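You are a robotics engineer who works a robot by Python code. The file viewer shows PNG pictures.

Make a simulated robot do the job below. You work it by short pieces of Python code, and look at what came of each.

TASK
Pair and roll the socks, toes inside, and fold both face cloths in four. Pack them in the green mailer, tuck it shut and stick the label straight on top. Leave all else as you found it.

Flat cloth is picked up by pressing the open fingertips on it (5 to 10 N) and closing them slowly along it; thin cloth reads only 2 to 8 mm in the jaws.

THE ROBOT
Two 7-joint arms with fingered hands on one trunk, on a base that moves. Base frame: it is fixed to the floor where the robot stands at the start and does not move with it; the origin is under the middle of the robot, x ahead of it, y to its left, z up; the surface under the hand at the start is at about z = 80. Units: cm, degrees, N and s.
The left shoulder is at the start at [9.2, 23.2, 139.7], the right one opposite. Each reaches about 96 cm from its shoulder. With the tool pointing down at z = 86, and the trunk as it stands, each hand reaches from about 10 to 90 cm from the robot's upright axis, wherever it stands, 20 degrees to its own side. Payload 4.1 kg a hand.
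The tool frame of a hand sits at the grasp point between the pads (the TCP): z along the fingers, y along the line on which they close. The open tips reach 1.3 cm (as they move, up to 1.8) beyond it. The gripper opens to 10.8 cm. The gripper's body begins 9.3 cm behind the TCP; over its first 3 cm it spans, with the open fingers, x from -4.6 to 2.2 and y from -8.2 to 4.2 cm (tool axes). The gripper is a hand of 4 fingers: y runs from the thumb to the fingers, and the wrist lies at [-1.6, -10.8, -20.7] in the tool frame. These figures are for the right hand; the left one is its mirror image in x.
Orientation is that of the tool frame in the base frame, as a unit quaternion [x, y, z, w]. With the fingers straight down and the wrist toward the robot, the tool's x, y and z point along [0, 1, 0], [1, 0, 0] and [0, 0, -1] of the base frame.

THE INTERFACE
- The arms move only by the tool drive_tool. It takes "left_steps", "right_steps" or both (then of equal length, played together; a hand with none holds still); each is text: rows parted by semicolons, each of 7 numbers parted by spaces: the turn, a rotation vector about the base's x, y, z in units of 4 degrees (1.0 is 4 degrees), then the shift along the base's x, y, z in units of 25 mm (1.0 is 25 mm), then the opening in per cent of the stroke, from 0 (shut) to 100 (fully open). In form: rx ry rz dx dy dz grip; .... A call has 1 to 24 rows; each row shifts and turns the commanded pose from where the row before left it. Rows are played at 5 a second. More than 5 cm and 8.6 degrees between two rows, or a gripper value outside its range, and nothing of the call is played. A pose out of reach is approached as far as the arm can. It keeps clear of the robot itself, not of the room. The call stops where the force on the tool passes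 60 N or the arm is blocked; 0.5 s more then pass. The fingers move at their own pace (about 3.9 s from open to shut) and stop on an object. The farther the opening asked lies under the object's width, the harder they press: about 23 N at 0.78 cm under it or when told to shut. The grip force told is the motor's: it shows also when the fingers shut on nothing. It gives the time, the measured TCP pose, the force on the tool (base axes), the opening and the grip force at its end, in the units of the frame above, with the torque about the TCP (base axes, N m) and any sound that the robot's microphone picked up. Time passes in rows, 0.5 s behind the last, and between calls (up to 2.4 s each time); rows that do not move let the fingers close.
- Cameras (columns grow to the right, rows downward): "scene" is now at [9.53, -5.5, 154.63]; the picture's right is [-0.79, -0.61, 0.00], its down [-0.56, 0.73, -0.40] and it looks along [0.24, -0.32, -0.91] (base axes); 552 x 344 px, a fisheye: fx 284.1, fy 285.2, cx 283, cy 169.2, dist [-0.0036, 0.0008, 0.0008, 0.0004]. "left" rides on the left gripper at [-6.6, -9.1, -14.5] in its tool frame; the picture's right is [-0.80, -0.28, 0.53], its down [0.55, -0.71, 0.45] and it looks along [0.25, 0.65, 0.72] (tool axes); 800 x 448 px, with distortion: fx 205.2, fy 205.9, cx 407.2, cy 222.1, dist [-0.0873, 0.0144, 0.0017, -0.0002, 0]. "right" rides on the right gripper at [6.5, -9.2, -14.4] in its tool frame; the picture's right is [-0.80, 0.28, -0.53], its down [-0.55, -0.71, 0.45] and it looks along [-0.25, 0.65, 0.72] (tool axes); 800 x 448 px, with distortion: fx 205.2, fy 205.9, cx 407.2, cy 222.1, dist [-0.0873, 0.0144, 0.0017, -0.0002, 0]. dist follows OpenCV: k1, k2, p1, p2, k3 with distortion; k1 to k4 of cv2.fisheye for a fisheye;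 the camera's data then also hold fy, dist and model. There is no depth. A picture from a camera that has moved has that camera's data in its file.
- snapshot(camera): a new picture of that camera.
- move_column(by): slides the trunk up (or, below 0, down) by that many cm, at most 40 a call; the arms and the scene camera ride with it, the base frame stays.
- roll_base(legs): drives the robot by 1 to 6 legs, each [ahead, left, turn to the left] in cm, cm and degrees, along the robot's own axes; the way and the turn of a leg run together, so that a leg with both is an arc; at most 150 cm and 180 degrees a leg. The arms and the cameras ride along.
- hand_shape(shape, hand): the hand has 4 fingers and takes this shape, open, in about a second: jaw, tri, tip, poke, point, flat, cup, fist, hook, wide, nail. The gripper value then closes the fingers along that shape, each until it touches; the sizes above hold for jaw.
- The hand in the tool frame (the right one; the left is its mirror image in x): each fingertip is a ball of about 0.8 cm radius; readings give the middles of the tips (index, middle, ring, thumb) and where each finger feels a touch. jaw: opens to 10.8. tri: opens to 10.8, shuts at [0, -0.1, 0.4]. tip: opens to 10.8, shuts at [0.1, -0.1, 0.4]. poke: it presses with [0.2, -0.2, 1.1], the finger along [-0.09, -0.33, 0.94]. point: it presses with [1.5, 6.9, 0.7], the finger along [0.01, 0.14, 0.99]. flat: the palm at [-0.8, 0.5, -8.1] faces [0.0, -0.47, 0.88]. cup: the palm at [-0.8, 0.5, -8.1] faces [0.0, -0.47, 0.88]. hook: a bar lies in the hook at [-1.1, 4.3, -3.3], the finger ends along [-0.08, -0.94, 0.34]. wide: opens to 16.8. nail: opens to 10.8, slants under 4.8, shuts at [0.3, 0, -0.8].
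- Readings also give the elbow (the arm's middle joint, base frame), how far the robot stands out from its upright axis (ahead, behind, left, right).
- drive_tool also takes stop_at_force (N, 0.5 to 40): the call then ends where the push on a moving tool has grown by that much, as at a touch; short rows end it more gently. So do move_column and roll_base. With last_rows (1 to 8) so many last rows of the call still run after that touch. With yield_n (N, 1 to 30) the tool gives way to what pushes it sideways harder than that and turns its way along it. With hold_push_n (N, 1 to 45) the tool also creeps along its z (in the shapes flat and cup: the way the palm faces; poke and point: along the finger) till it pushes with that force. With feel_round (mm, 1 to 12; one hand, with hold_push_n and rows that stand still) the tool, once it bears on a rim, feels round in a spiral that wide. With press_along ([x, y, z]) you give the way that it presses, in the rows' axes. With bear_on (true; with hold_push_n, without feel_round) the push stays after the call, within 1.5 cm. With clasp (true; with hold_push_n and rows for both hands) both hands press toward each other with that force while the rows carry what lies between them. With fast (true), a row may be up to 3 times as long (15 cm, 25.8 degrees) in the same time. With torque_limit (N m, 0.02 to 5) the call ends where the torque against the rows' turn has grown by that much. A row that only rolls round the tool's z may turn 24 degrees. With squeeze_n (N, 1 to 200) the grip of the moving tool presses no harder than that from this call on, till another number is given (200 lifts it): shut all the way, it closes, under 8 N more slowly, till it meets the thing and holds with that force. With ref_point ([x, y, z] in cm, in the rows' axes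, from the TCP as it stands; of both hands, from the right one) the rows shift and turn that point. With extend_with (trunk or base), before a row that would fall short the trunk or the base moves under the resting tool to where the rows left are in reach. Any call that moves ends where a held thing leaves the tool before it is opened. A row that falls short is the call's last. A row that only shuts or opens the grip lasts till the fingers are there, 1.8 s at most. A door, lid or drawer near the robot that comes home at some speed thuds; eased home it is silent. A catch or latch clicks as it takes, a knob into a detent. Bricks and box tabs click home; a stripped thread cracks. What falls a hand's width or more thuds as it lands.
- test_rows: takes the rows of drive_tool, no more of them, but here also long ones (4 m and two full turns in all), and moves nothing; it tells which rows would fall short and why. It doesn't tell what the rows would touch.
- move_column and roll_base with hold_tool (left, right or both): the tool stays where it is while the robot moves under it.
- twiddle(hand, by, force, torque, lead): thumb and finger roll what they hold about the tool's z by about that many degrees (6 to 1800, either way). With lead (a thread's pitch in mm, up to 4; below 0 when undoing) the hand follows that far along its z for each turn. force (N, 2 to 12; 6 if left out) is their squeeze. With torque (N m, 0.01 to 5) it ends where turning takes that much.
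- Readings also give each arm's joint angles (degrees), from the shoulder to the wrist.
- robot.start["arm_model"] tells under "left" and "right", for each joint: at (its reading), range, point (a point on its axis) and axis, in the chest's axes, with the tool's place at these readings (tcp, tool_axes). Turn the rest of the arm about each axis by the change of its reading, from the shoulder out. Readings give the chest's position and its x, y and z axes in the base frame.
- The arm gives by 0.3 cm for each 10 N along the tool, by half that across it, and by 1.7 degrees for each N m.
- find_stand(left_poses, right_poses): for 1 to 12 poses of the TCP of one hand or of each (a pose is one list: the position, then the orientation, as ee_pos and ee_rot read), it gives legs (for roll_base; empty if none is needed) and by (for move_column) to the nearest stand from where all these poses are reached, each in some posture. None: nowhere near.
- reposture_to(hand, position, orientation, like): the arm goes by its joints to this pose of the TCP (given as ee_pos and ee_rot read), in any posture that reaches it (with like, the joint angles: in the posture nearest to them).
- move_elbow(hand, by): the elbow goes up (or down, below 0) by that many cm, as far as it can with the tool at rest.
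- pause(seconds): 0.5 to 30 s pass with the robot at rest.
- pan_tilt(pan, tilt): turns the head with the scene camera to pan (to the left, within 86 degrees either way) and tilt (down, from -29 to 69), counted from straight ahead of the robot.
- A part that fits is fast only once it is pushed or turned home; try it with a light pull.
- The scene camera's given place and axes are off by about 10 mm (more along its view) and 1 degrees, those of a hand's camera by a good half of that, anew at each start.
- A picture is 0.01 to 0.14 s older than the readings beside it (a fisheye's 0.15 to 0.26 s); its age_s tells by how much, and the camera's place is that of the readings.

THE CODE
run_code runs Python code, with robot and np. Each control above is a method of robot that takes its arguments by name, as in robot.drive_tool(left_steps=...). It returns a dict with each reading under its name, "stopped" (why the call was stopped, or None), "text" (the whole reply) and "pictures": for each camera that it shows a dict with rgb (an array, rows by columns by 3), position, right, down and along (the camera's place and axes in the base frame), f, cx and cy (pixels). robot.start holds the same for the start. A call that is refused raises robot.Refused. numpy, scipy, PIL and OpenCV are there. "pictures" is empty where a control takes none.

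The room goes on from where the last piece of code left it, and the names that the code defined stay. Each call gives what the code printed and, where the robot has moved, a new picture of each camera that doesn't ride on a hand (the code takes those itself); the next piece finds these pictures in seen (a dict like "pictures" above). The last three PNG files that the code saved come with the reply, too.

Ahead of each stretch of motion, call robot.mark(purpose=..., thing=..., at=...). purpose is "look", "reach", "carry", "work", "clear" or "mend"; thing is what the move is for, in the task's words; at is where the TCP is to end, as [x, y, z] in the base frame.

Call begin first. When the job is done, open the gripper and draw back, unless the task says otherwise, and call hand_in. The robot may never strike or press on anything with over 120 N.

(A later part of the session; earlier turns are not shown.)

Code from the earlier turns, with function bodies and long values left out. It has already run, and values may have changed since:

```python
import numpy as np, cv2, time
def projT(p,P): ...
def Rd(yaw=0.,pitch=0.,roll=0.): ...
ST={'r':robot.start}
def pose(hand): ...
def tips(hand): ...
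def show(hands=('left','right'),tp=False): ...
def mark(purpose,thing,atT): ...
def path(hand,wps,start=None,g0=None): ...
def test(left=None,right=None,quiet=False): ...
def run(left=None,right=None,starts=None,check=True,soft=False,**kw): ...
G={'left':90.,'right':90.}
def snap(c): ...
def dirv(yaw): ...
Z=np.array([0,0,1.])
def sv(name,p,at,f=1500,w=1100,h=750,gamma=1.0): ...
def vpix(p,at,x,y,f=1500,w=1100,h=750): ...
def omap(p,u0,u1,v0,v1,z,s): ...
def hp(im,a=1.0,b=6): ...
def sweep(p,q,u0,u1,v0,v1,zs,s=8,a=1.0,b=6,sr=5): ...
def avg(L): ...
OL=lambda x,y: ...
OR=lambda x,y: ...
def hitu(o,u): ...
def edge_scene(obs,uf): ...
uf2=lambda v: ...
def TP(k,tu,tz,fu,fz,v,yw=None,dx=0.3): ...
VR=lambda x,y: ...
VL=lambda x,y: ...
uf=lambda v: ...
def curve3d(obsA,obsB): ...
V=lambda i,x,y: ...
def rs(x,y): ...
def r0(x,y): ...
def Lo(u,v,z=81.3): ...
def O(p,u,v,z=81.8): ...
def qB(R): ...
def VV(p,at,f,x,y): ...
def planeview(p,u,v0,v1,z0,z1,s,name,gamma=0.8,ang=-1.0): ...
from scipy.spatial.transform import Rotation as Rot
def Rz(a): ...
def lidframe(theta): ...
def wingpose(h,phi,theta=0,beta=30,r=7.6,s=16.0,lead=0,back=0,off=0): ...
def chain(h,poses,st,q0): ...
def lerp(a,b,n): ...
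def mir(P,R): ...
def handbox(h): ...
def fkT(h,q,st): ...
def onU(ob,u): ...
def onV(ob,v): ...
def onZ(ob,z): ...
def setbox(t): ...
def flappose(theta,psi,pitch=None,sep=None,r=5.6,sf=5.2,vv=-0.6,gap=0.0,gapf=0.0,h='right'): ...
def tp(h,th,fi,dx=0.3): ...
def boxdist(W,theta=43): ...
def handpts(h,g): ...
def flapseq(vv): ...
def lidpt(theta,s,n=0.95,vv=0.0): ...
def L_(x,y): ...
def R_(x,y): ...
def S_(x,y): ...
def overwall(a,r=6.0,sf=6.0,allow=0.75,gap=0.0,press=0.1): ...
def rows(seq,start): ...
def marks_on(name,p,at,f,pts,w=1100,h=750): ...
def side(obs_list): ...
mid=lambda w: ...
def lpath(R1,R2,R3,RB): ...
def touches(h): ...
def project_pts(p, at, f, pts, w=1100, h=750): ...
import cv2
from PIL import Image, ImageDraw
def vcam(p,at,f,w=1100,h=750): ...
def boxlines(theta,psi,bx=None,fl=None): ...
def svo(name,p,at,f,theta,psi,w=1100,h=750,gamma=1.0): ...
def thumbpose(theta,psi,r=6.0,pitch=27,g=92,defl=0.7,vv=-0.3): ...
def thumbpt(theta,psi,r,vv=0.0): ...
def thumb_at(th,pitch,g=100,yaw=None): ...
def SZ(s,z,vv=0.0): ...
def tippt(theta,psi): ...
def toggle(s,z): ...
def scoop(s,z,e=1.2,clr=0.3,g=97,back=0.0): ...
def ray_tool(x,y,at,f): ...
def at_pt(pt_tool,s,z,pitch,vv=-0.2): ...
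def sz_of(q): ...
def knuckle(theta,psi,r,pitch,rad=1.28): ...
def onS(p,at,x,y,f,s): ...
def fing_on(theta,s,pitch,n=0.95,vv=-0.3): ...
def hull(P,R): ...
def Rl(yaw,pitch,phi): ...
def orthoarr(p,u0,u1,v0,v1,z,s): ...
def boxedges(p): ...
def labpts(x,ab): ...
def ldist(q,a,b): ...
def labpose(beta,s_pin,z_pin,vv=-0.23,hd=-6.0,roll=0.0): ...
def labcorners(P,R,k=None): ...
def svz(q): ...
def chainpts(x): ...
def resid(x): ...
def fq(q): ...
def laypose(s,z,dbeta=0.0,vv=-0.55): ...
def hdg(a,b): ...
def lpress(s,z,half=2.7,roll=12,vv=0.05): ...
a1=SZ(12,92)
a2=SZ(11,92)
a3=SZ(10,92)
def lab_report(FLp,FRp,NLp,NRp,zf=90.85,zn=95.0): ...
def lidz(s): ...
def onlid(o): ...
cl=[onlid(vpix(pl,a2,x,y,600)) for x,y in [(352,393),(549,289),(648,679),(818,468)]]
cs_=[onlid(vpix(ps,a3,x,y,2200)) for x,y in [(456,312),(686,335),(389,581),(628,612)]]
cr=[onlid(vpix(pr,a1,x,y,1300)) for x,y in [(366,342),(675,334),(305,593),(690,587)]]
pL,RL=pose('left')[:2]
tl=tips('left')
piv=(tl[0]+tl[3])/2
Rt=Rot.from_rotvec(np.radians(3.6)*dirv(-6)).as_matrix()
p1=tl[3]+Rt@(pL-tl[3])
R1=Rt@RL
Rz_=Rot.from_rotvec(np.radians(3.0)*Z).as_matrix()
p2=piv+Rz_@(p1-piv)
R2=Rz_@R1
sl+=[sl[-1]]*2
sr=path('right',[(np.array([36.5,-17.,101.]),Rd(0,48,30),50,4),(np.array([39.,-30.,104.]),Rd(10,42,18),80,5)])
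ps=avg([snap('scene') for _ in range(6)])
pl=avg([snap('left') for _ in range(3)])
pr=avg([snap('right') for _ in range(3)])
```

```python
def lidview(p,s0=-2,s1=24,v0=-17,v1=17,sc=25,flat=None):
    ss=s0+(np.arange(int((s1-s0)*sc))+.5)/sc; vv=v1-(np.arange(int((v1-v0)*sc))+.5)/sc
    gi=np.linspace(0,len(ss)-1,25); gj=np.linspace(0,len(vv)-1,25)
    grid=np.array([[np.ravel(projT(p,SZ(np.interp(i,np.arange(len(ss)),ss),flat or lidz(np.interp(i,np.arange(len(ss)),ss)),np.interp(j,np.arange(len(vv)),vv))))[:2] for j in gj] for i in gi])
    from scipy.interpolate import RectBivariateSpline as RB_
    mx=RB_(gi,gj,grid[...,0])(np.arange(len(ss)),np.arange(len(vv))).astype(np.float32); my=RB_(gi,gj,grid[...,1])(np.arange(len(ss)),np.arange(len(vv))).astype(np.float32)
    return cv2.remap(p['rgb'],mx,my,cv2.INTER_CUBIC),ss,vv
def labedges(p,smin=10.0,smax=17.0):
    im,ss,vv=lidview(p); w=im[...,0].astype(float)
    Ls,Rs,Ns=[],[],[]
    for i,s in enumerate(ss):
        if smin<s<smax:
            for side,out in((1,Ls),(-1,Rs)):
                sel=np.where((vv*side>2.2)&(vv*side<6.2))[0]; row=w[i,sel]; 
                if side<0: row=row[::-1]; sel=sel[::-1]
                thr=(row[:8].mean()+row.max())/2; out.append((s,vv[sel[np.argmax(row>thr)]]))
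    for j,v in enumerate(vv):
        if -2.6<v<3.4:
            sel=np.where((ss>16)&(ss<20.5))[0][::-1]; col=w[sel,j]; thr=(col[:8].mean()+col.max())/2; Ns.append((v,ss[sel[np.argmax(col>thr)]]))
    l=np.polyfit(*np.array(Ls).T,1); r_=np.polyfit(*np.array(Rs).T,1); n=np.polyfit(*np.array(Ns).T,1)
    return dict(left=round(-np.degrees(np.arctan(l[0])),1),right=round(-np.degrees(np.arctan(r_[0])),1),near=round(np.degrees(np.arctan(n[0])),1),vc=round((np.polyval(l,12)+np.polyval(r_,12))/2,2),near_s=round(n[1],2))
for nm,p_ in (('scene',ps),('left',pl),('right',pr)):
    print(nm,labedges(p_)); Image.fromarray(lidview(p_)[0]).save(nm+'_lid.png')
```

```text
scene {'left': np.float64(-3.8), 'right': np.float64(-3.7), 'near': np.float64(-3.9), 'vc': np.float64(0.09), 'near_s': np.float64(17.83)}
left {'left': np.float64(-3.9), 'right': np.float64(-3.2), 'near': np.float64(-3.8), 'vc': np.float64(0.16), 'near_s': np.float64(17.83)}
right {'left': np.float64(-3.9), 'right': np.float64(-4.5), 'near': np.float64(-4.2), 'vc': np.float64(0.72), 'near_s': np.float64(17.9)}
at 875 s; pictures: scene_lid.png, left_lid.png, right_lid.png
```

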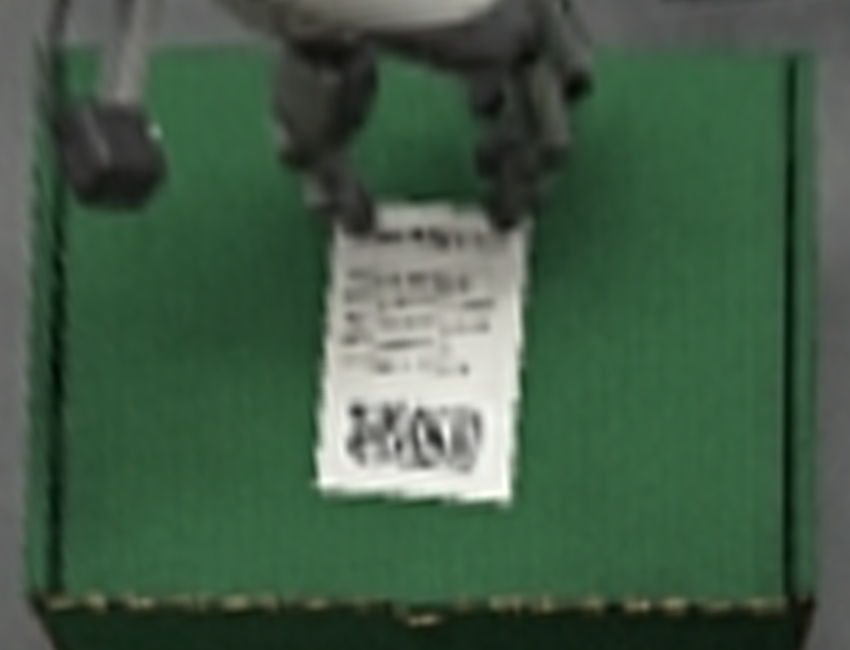

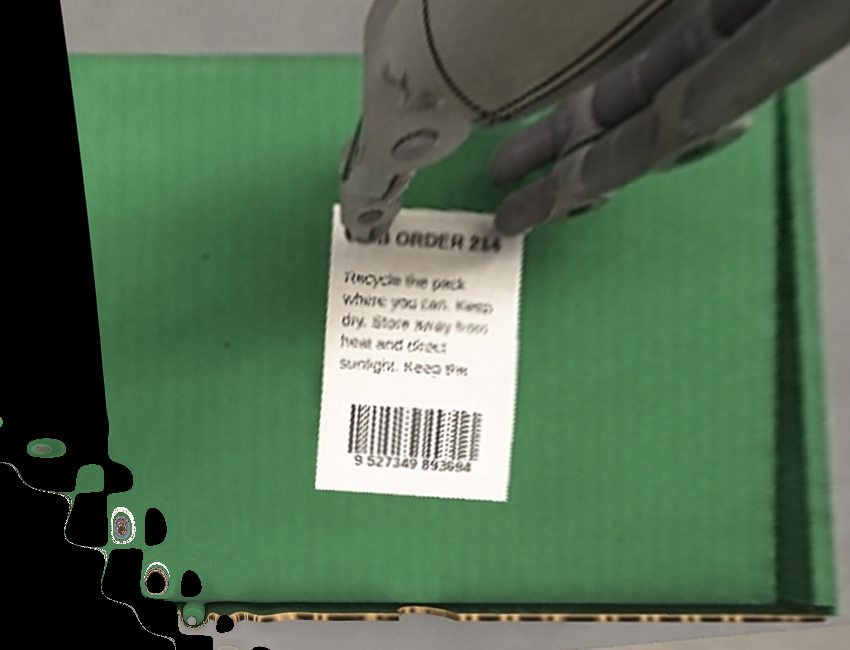

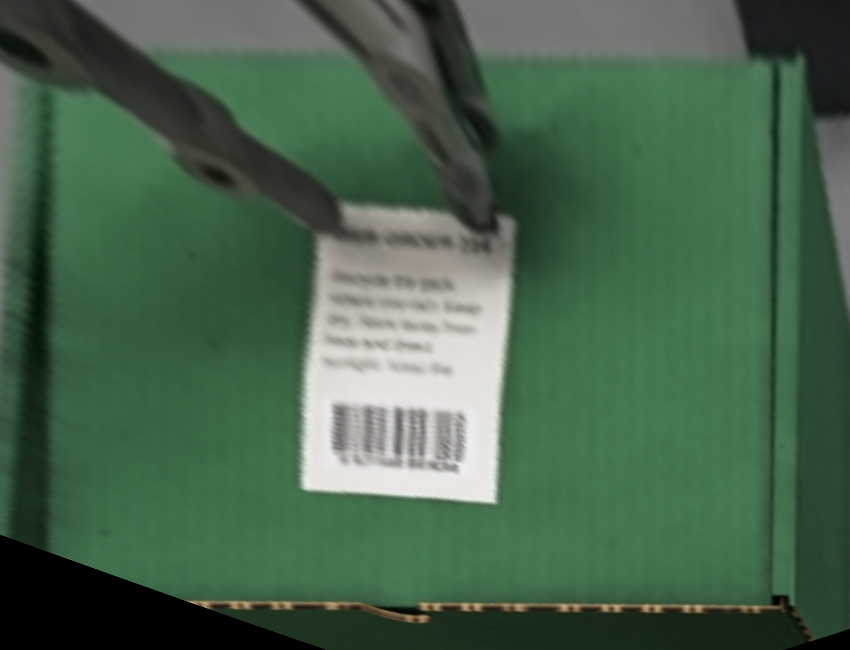

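```python
pL,RL=pose('left')[:2]; FT=np.array(ST['r']['left_fingertips']); print(FT)
IDX=np.array([-0.87,2.72,0.40]); THU=np.array([0.25,-2.76,0.32])
def lpat(s,dz=0.0,twist=0.0,tilt=0.0):
    R=Rd(-84.5,2.7+tilt,12.2); R=Rot.from_rotvec(np.radians(twist)*Z).as_matrix()@R
    return SZ(s,lidz(s)+0.98+dz,0.1+0.066*(s-12))-R@((IDX+THU)/2),R,G['left']
print(lidz(7.4)+0.98)
sl=path('left',[(pL+Z*1.0,RL,G['left'],1),lpat(12.2,0.9,-3.0)+(3,),lpat(12.2,0.15,-3.0)+(2,),lpat(12.2,-0.22,-3.0)+(2,),lpat(12.2,-0.22,-3.0)+(1,),lpat(12.2,-0.22,1.0)+(4,)]); sl+=[sl[-1]]*2
print(test(left=sl))
mark('work','label (square it and press it on)',sl[-1][0])
r=run(left=sl)
show(['left']); print([fq(t).round(2) for t in tips('left')])
ps=avg([snap('scene') for _ in range(6)]); pl=avg([snap('left') for _ in range(3)]); pr=avg([snap('right') for _ in range(3)])
for nm,p_ in (('scene',ps),('left',pl),('right',pr)):
    print(nm,labedges(p_,13.5,17.3)); Image.fromarray(lidview(p_)[0]).save(nm+'_lid.png')
```

```text
[[-0.8   2.7   0.4 ]
 [ 1.    2.87  0.36]
 [ 2.71  2.83 -0.02]
 [ 0.13 -2.78  0.34]]
91.82727272727274
TEST(15 of 15 rows): every row is in reach
True
t 878.1 stopped None stand [-14.46 -10.74  -0.1  127.9 ]
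  left [45.07 -9.65 91.98] ypr [-83.2   3.   12.5] F [-2.1 -2.5 12.9] w 3.71 gf 1.3 q [  89.   43. -121.  104.   12.   -6.   60.]
   * left_mean force: [-2.87, -1.46, 13.71]
   * left_touch: [[-1.21, 2.58, 1.18], -, -, [-0.31, -2.12, 1.13]]
   * right_mean force: [-1.28, -0.61, -0.8]
   * left joints allow a turn about the tool's z of: [170.0, -150.0]
[array([12.15, -2.67, 91.66]), array([10.4 , -2.29, 91.96]), array([ 8.83, -2.18, 92.73]), array([12.36,  1.81, 91.78])]
scene {'left': np.float64(-3.9), 'right': np.float64(-4.7), 'near': np.float64(-3.9), 'vc': np.float64(0.02), 'near_s': np.float64(17.87)}
left {'left': np.float64(-3.9), 'right': np.float64(-3.4), 'near': np.float64(-3.8), 'vc': np.float64(0.17), 'near_s': np.float64(17.84)}
right {'left': np.float64(-4.1), 'right': np.float64(-3.8), 'near': np.float64(-4.1), 'vc': np.float64(0.63), 'near_s': np.float64(17.95)}
at 878 s; pictures: scene, scene_lid.png, left_lid.png, right_lid.png
```

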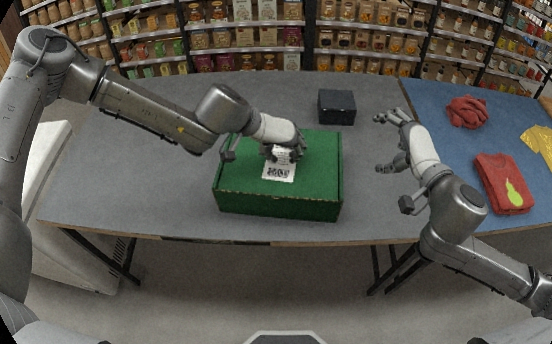

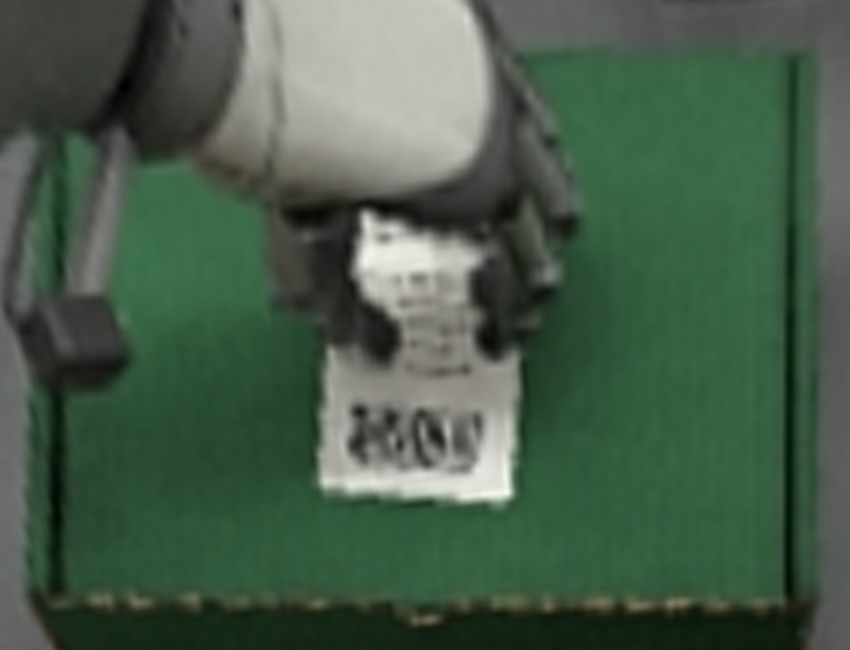

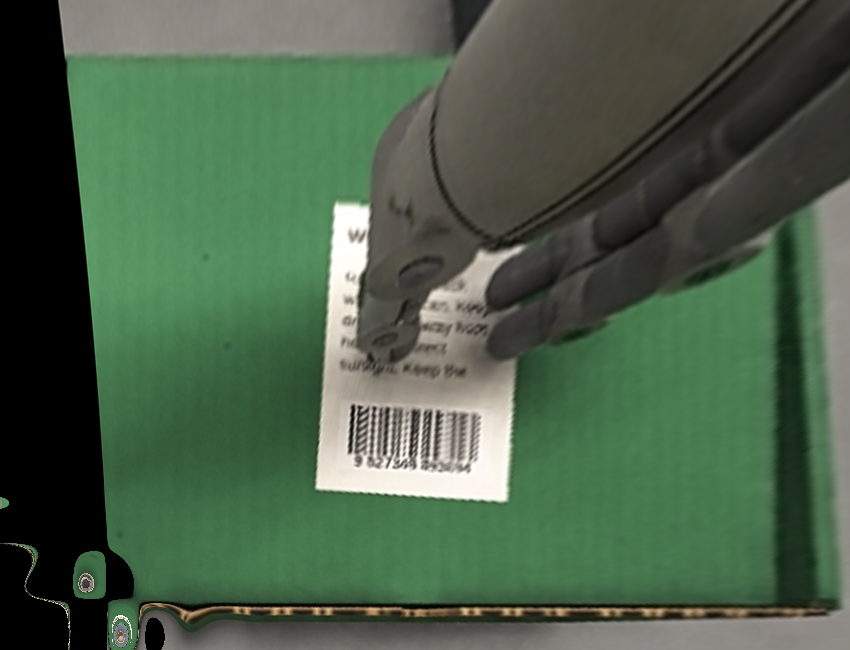

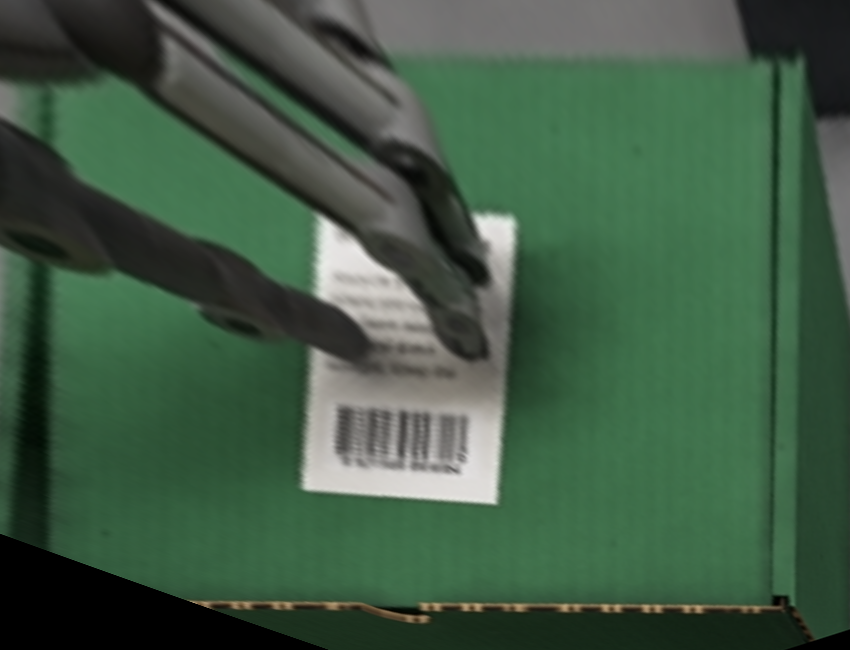

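```python
pL,RL=pose('left')[:2]
def lp(s,dz,g=46): 
    P_,R_,_=lpat(s,dz,-3.5,0.2); return P_,R_,g
wp=[(pL+Z*0.9,RL,G['left'],1),lp(9.9,0.8)+(2,),lp(9.9,0.15)+(1,),lp(9.9,-0.15)+(1,),lp(9.9,-0.15)+(2,),lp(10.1,0.8)+(1,),
    lp(14.3,0.8)+(2,),lp(14.3,0.2)+(1,),lp(14.3,-0.08)+(1,),lp(14.3,-0.08)+(2,),lp(14.5,0.9)+(1,),
    lp(17.0,0.9)+(1,),lp(17.0,0.25)+(1,),lp(17.0,-0.02)+(1,),lp(17.0,-0.02)+(3,)]
sl=path('left',wp); print(len(sl),test(left=sl))
mark('work','label (press it on)',sl[-1][0])
r=run(left=sl)
show(['left']); print([fq(t).round(2) for t in tips('left')])
ps=avg([snap('scene') for _ in range(4)]); pr=avg([snap('right') for _ in range(3)])
sv('r1.png',pr,SZ(14,91),f=900,gamma=0.9); sv('s1.png',ps,a3,f=1800,gamma=1.0)
```

```text
TEST(21 of 21 rows): every row is in reach
21 True
t 882.6 stopped None stand [-14.49 -10.64  -0.1  127.9 ]
  left [40.4  -8.47 91.86] ypr [-87.7   2.5  12. ] F [-0.7  1.2 16.1] w 5.02 gf 0.0 q [  88.   46. -122.  111.    9.   -8.   58.]
   * left_mean force: [0.4, 0.85, 15.5]
   * left_touch: [[-1.29, 3.25, 1.38], -, -, [-0.09, -3.77, 1.35]]
   * right_mean force: [-0.55, -0.66, -0.31]
   * left joints allow a turn about the tool's z of: [160.0, -120.0]
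[array([16.96, -2.56, 91.44]), array([15.26, -2.42, 91.85]), array([13.7 , -2.22, 92.59]), array([16.83,  4.1 , 91.52])]
at 883 s; pictures: scene, r1.png, s1.png
```

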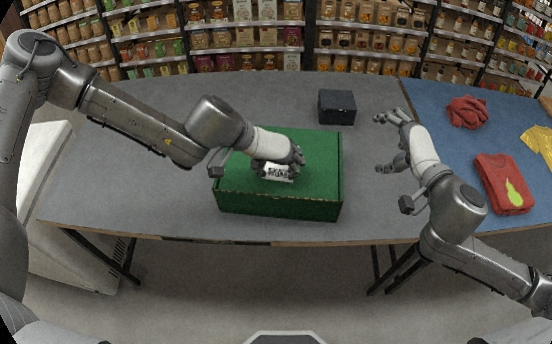

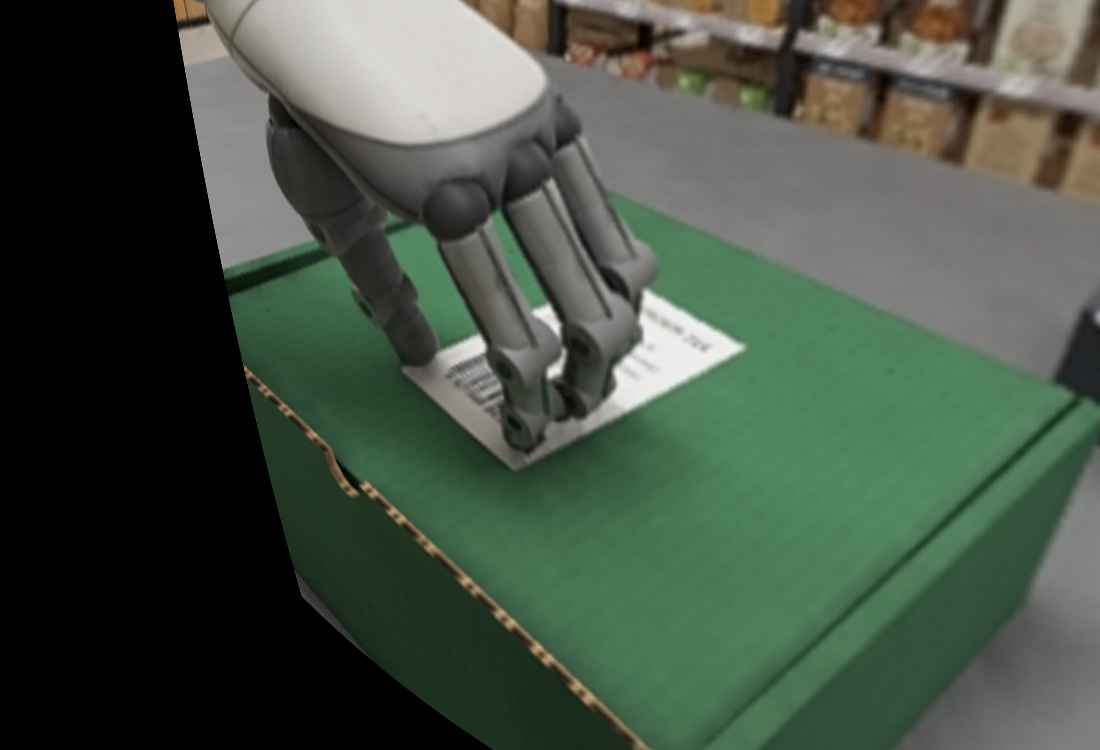

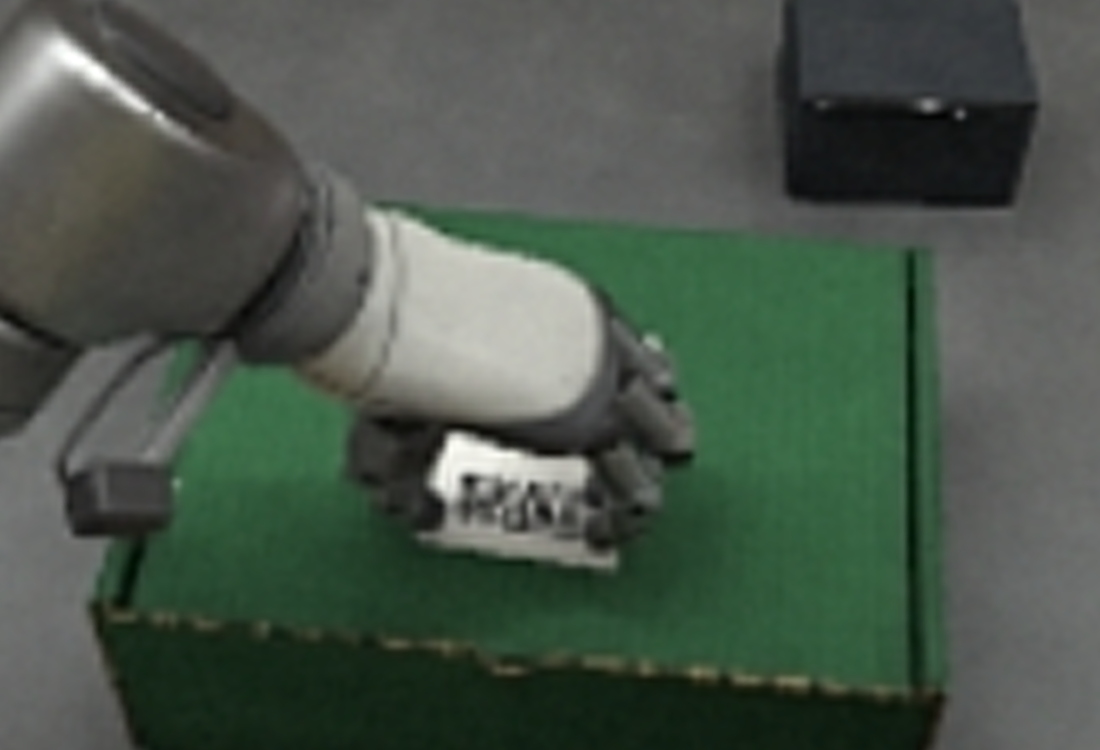

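```python
pL,RL=pose('left')[:2]; IDX2=np.array([-0.87,3.25,0.40]); Rs=Rd(-88,-4,12)
def ix(s,dz): return SZ(s,lidz(s)+0.98+dz,0.1+0.066*(s-12))-Rs@IDX2,Rs,G['left']
mark('reach','label (smooth its middle)',ix(17.1,0)[0])
r=run(left=path('left',[(pL+Z*1.5,RL,G['left'],1),ix(17.1,1.3)+(2,),ix(17.1,0.65)+(1,)]))
print([fq(t).round(2) for t in tips('left')])
p0=pose('left')[0]; d=ix(7.0,0)[0]-ix(17.1,0)[0]
sl=path('left',[(p0,pose('left')[1],G['left'],3),(p0+d,pose('left')[1],G['left'],10)])
mark('work','label (smooth its middle)',ix(7.0,0)[0])
r=run(left=sl,hold_push_n=4.5,press_along=[0,0,-1])
show(['left']); print([fq(t).round(2) for t in tips('left')])
ps=avg([snap('scene') for _ in range(4)]); pr=avg([snap('right') for _ in range(3)])
sv('r1.png',pr,SZ(14,91),f=900,gamma=0.9); Image.fromarray(lidview(ps)[0]).save('scene_lid.png')
```

```text
[array([17.12,  0.52, 91.41]), array([15.26,  0.7 , 91.88]), array([13.68,  0.85, 92.61]), array([16.98,  7.1 , 92.27])]
t 887.0 stopped None stand [-14.34 -10.71  -0.1  127.89]
  left [50.61 -7.15 92.63] ypr [-88.1  -3.8  11.9] F [-3.7  0.7  4.2] w 5.02 gf 0.2 q [  99.   37. -134.   92.   21.    8.   58.]
   * left_touch: [[-1.23, 3.54, 1.29], -, -, -]
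   * left joints allow a turn about the tool's z of: [190.0, -170.0]
[array([ 6.95, -0.28, 91.86]), array([ 5.2 , -0.  , 92.26]), array([ 3.62,  0.15, 92.99]), array([ 6.92,  6.4 , 92.62])]
at 887 s; pictures: scene, r1.png, scene_lid.png
```

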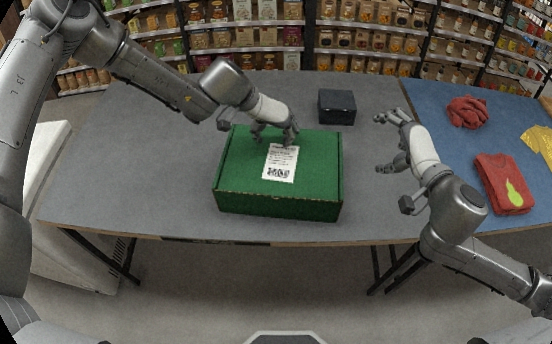

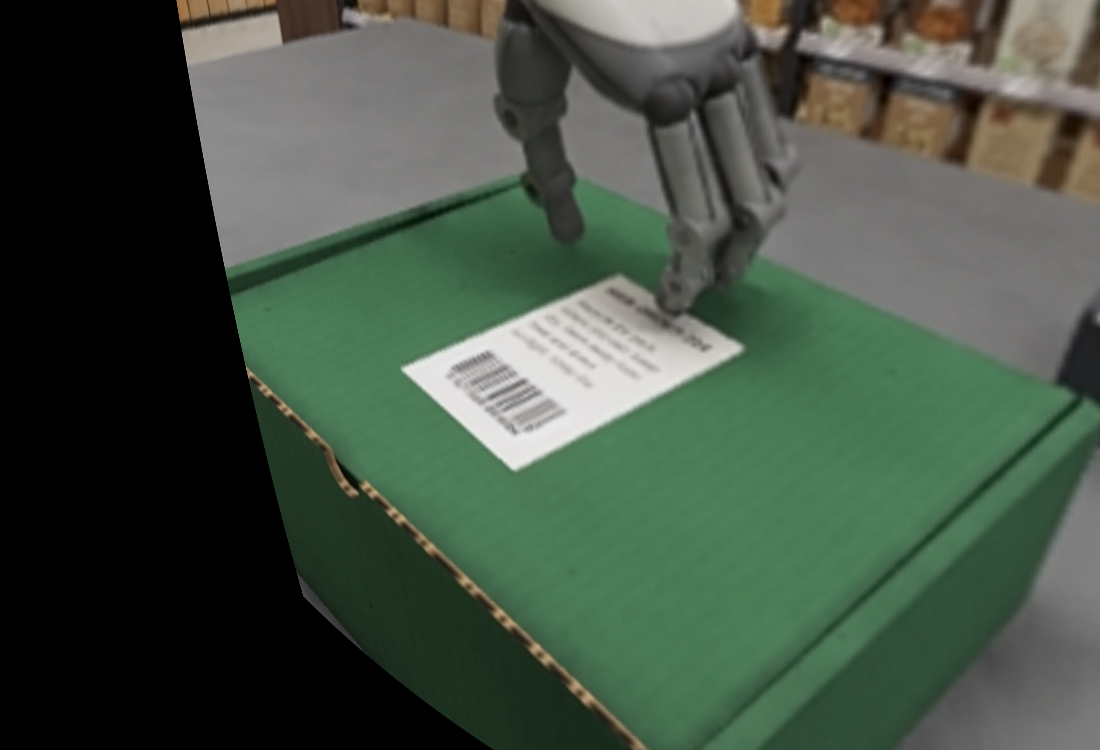

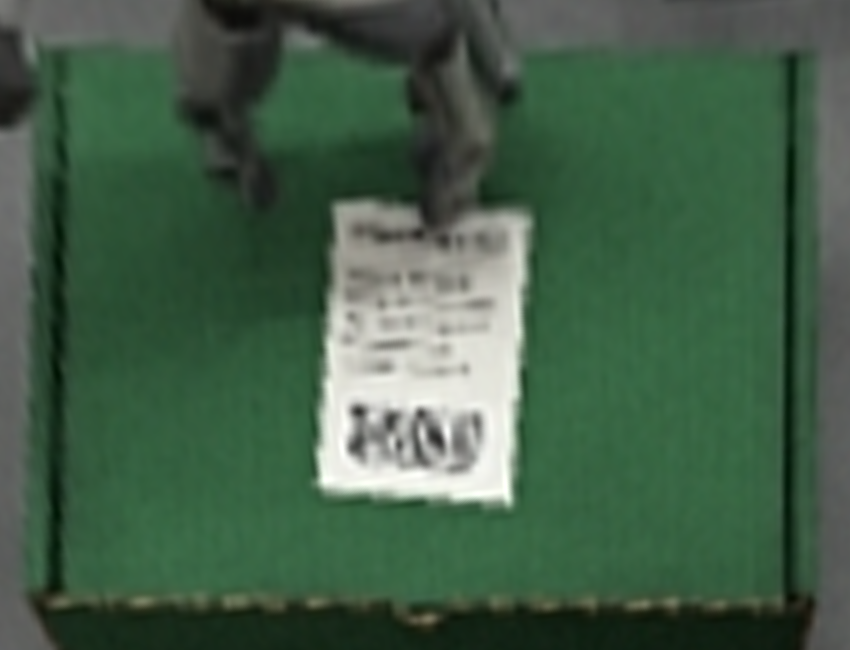

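```python
pL,RL=pose('left')[:2]; P,R=pose('right')[:2]
sl=path('left',[(pL+Z*3.5,RL,55,2),(np.array([49.,6.,103.]),Rd(-84,0,16),80,4),(np.array([46.,21.,105.]),Rd(-78,6,20),100,5)])
sr=path('right',[(P+np.array([0,-3.,2.]),R,100,6)])
print(test(left=sl,right=sr))
mark('clear','mailer',sl[-1][0])
r=run(left=sl,right=sr)
show()
ps=avg([snap('scene') for _ in range(8)]); pl=avg([snap('left') for _ in range(3)]); pr=avg([snap('right') for _ in range(3)])
print(labedges(ps,7.5,17.0),{k:round(v,2) for k,v in boxedges(ps).items()})
sv('s1.png',ps,np.array([52,-12,88.]),f=1100,gamma=0.9); sv('r1.png',pr,SZ(12,89),f=650,gamma=0.8); sv('l1.png',pl,SZ(12,89),f=750,gamma=0.8)
```

```text
TEST(11 of 11 rows): every row is in reach
True
t 890.5 stopped None stand [-14.35 -10.56  -0.1  127.86]
  left [ 46.05  21.1  104.85] ypr [-78.    5.6  20.1] F [-1.7  0.2 -0.4] w 10.37 gf 0.1 q [ 102.   83. -135.  107.    3.   20.   51.]
  right [ 39.05 -32.99 105.91] ypr [ 9.7 42.  18.2] F [-0.9 -1.4 -1. ] w 10.4 gf 0.0 q [  5.  60. -38. 138. -26. -48.  95.]
   * left joints allow a turn about the tool's z of: [270.0, -170.0]
   * right joints allow a turn about the tool's z of: [70.0, -310.0]
{'left': np.float64(-3.9), 'right': np.float64(-3.9), 'near': np.float64(-3.8), 'vc': np.float64(0.05), 'near_s': np.float64(17.87)} {'back_hd': np.float64(-6.31), 'back_u': np.float64(57.15), 'left_hd': np.float64(-6.37), 'left_v': np.float64(5.95), 'right_hd': np.float64(-6.18), 'right_v': np.float64(-25.41)}
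at 891 s; pictures: scene, s1.png, r1.png, l1.png
```

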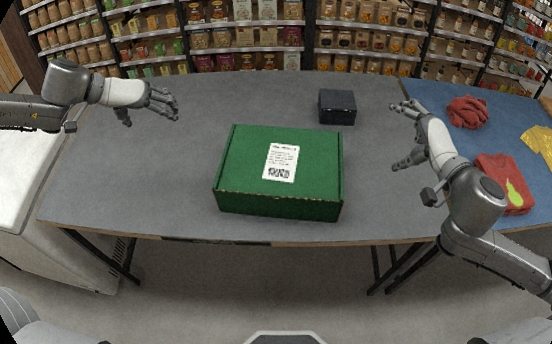

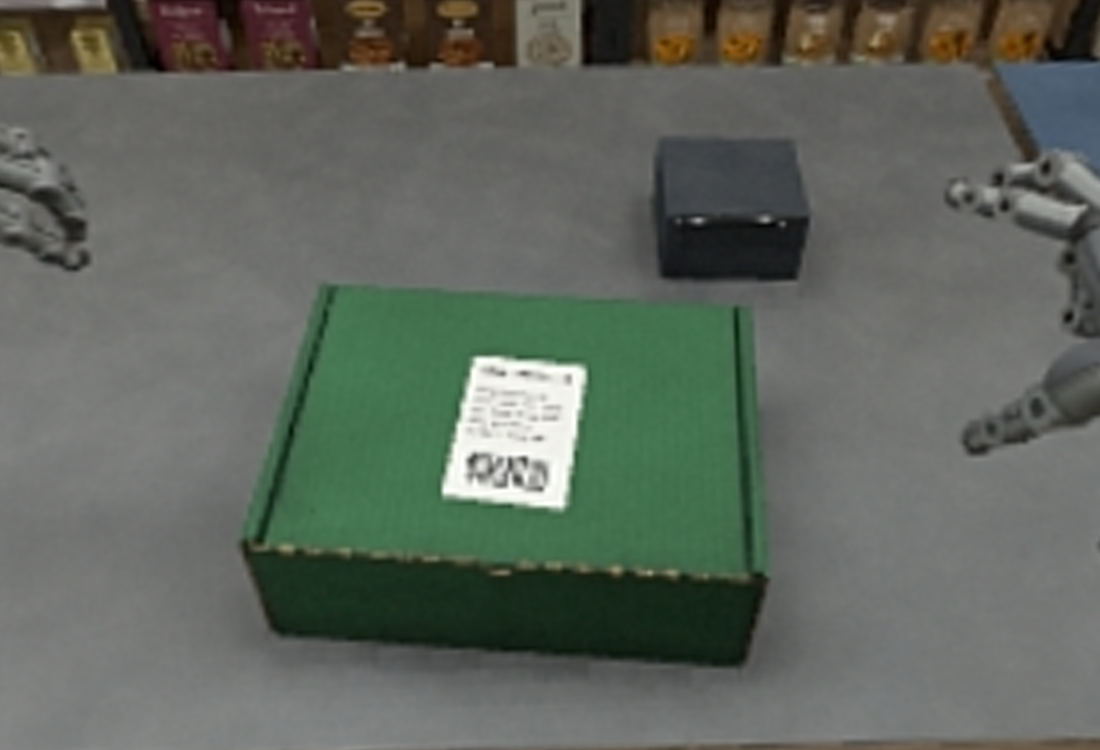

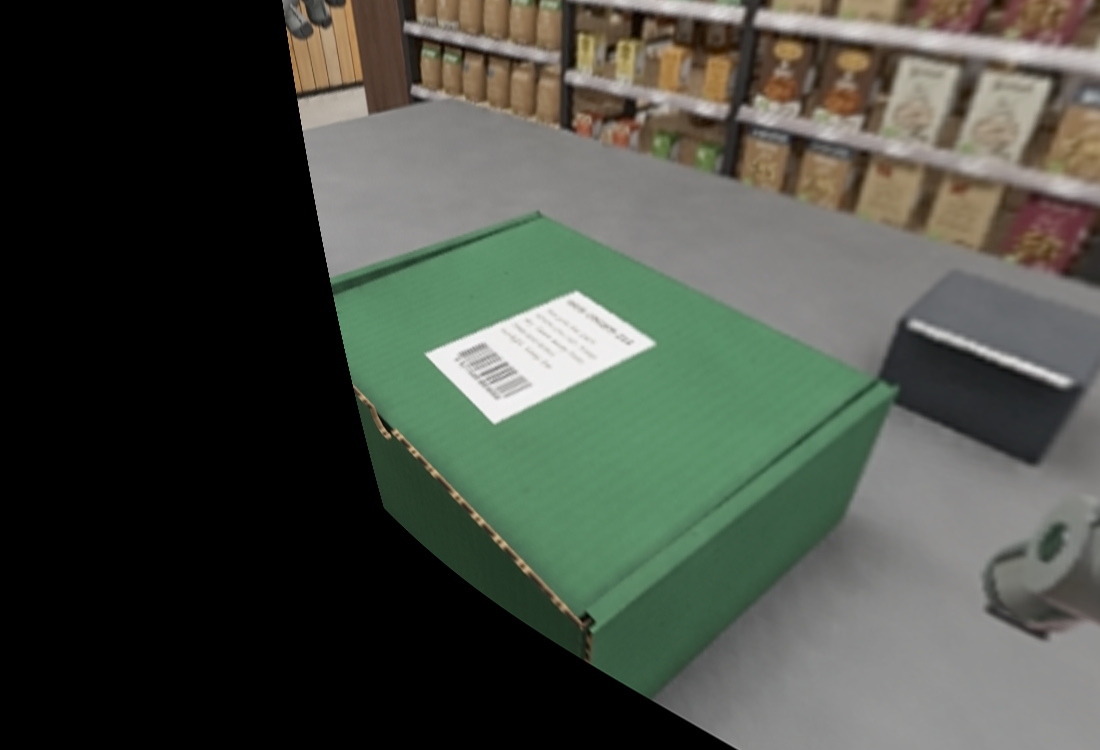

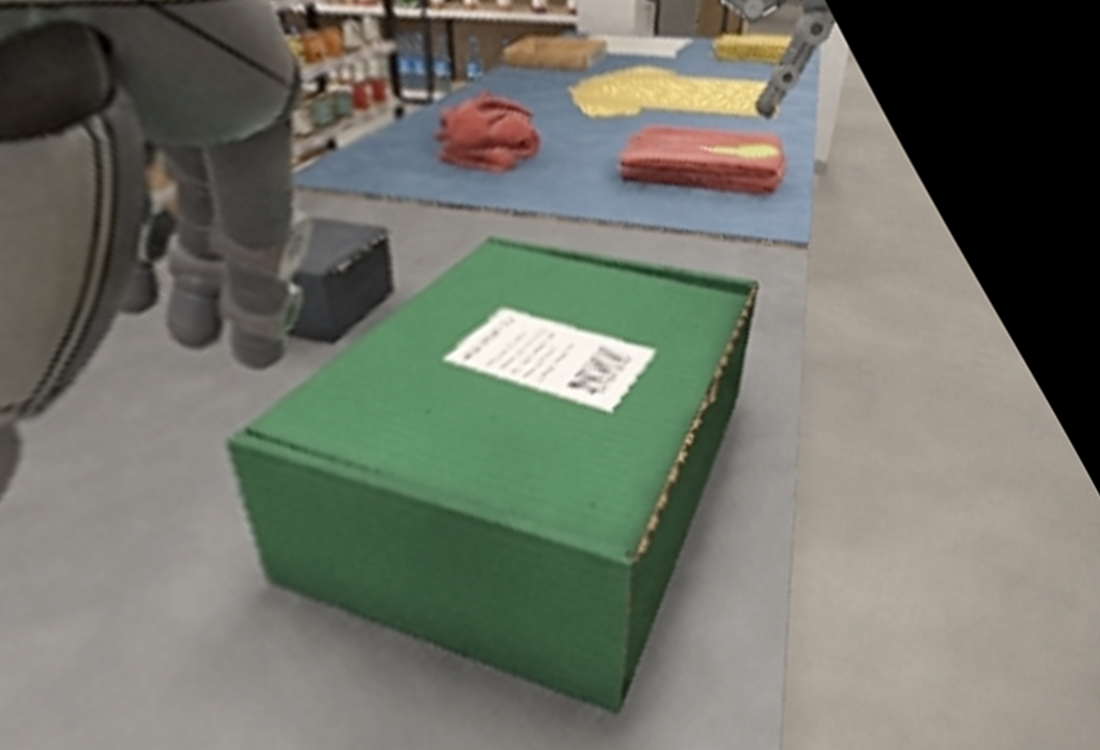

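Request:
hand_in()

```text
Handed in.
```

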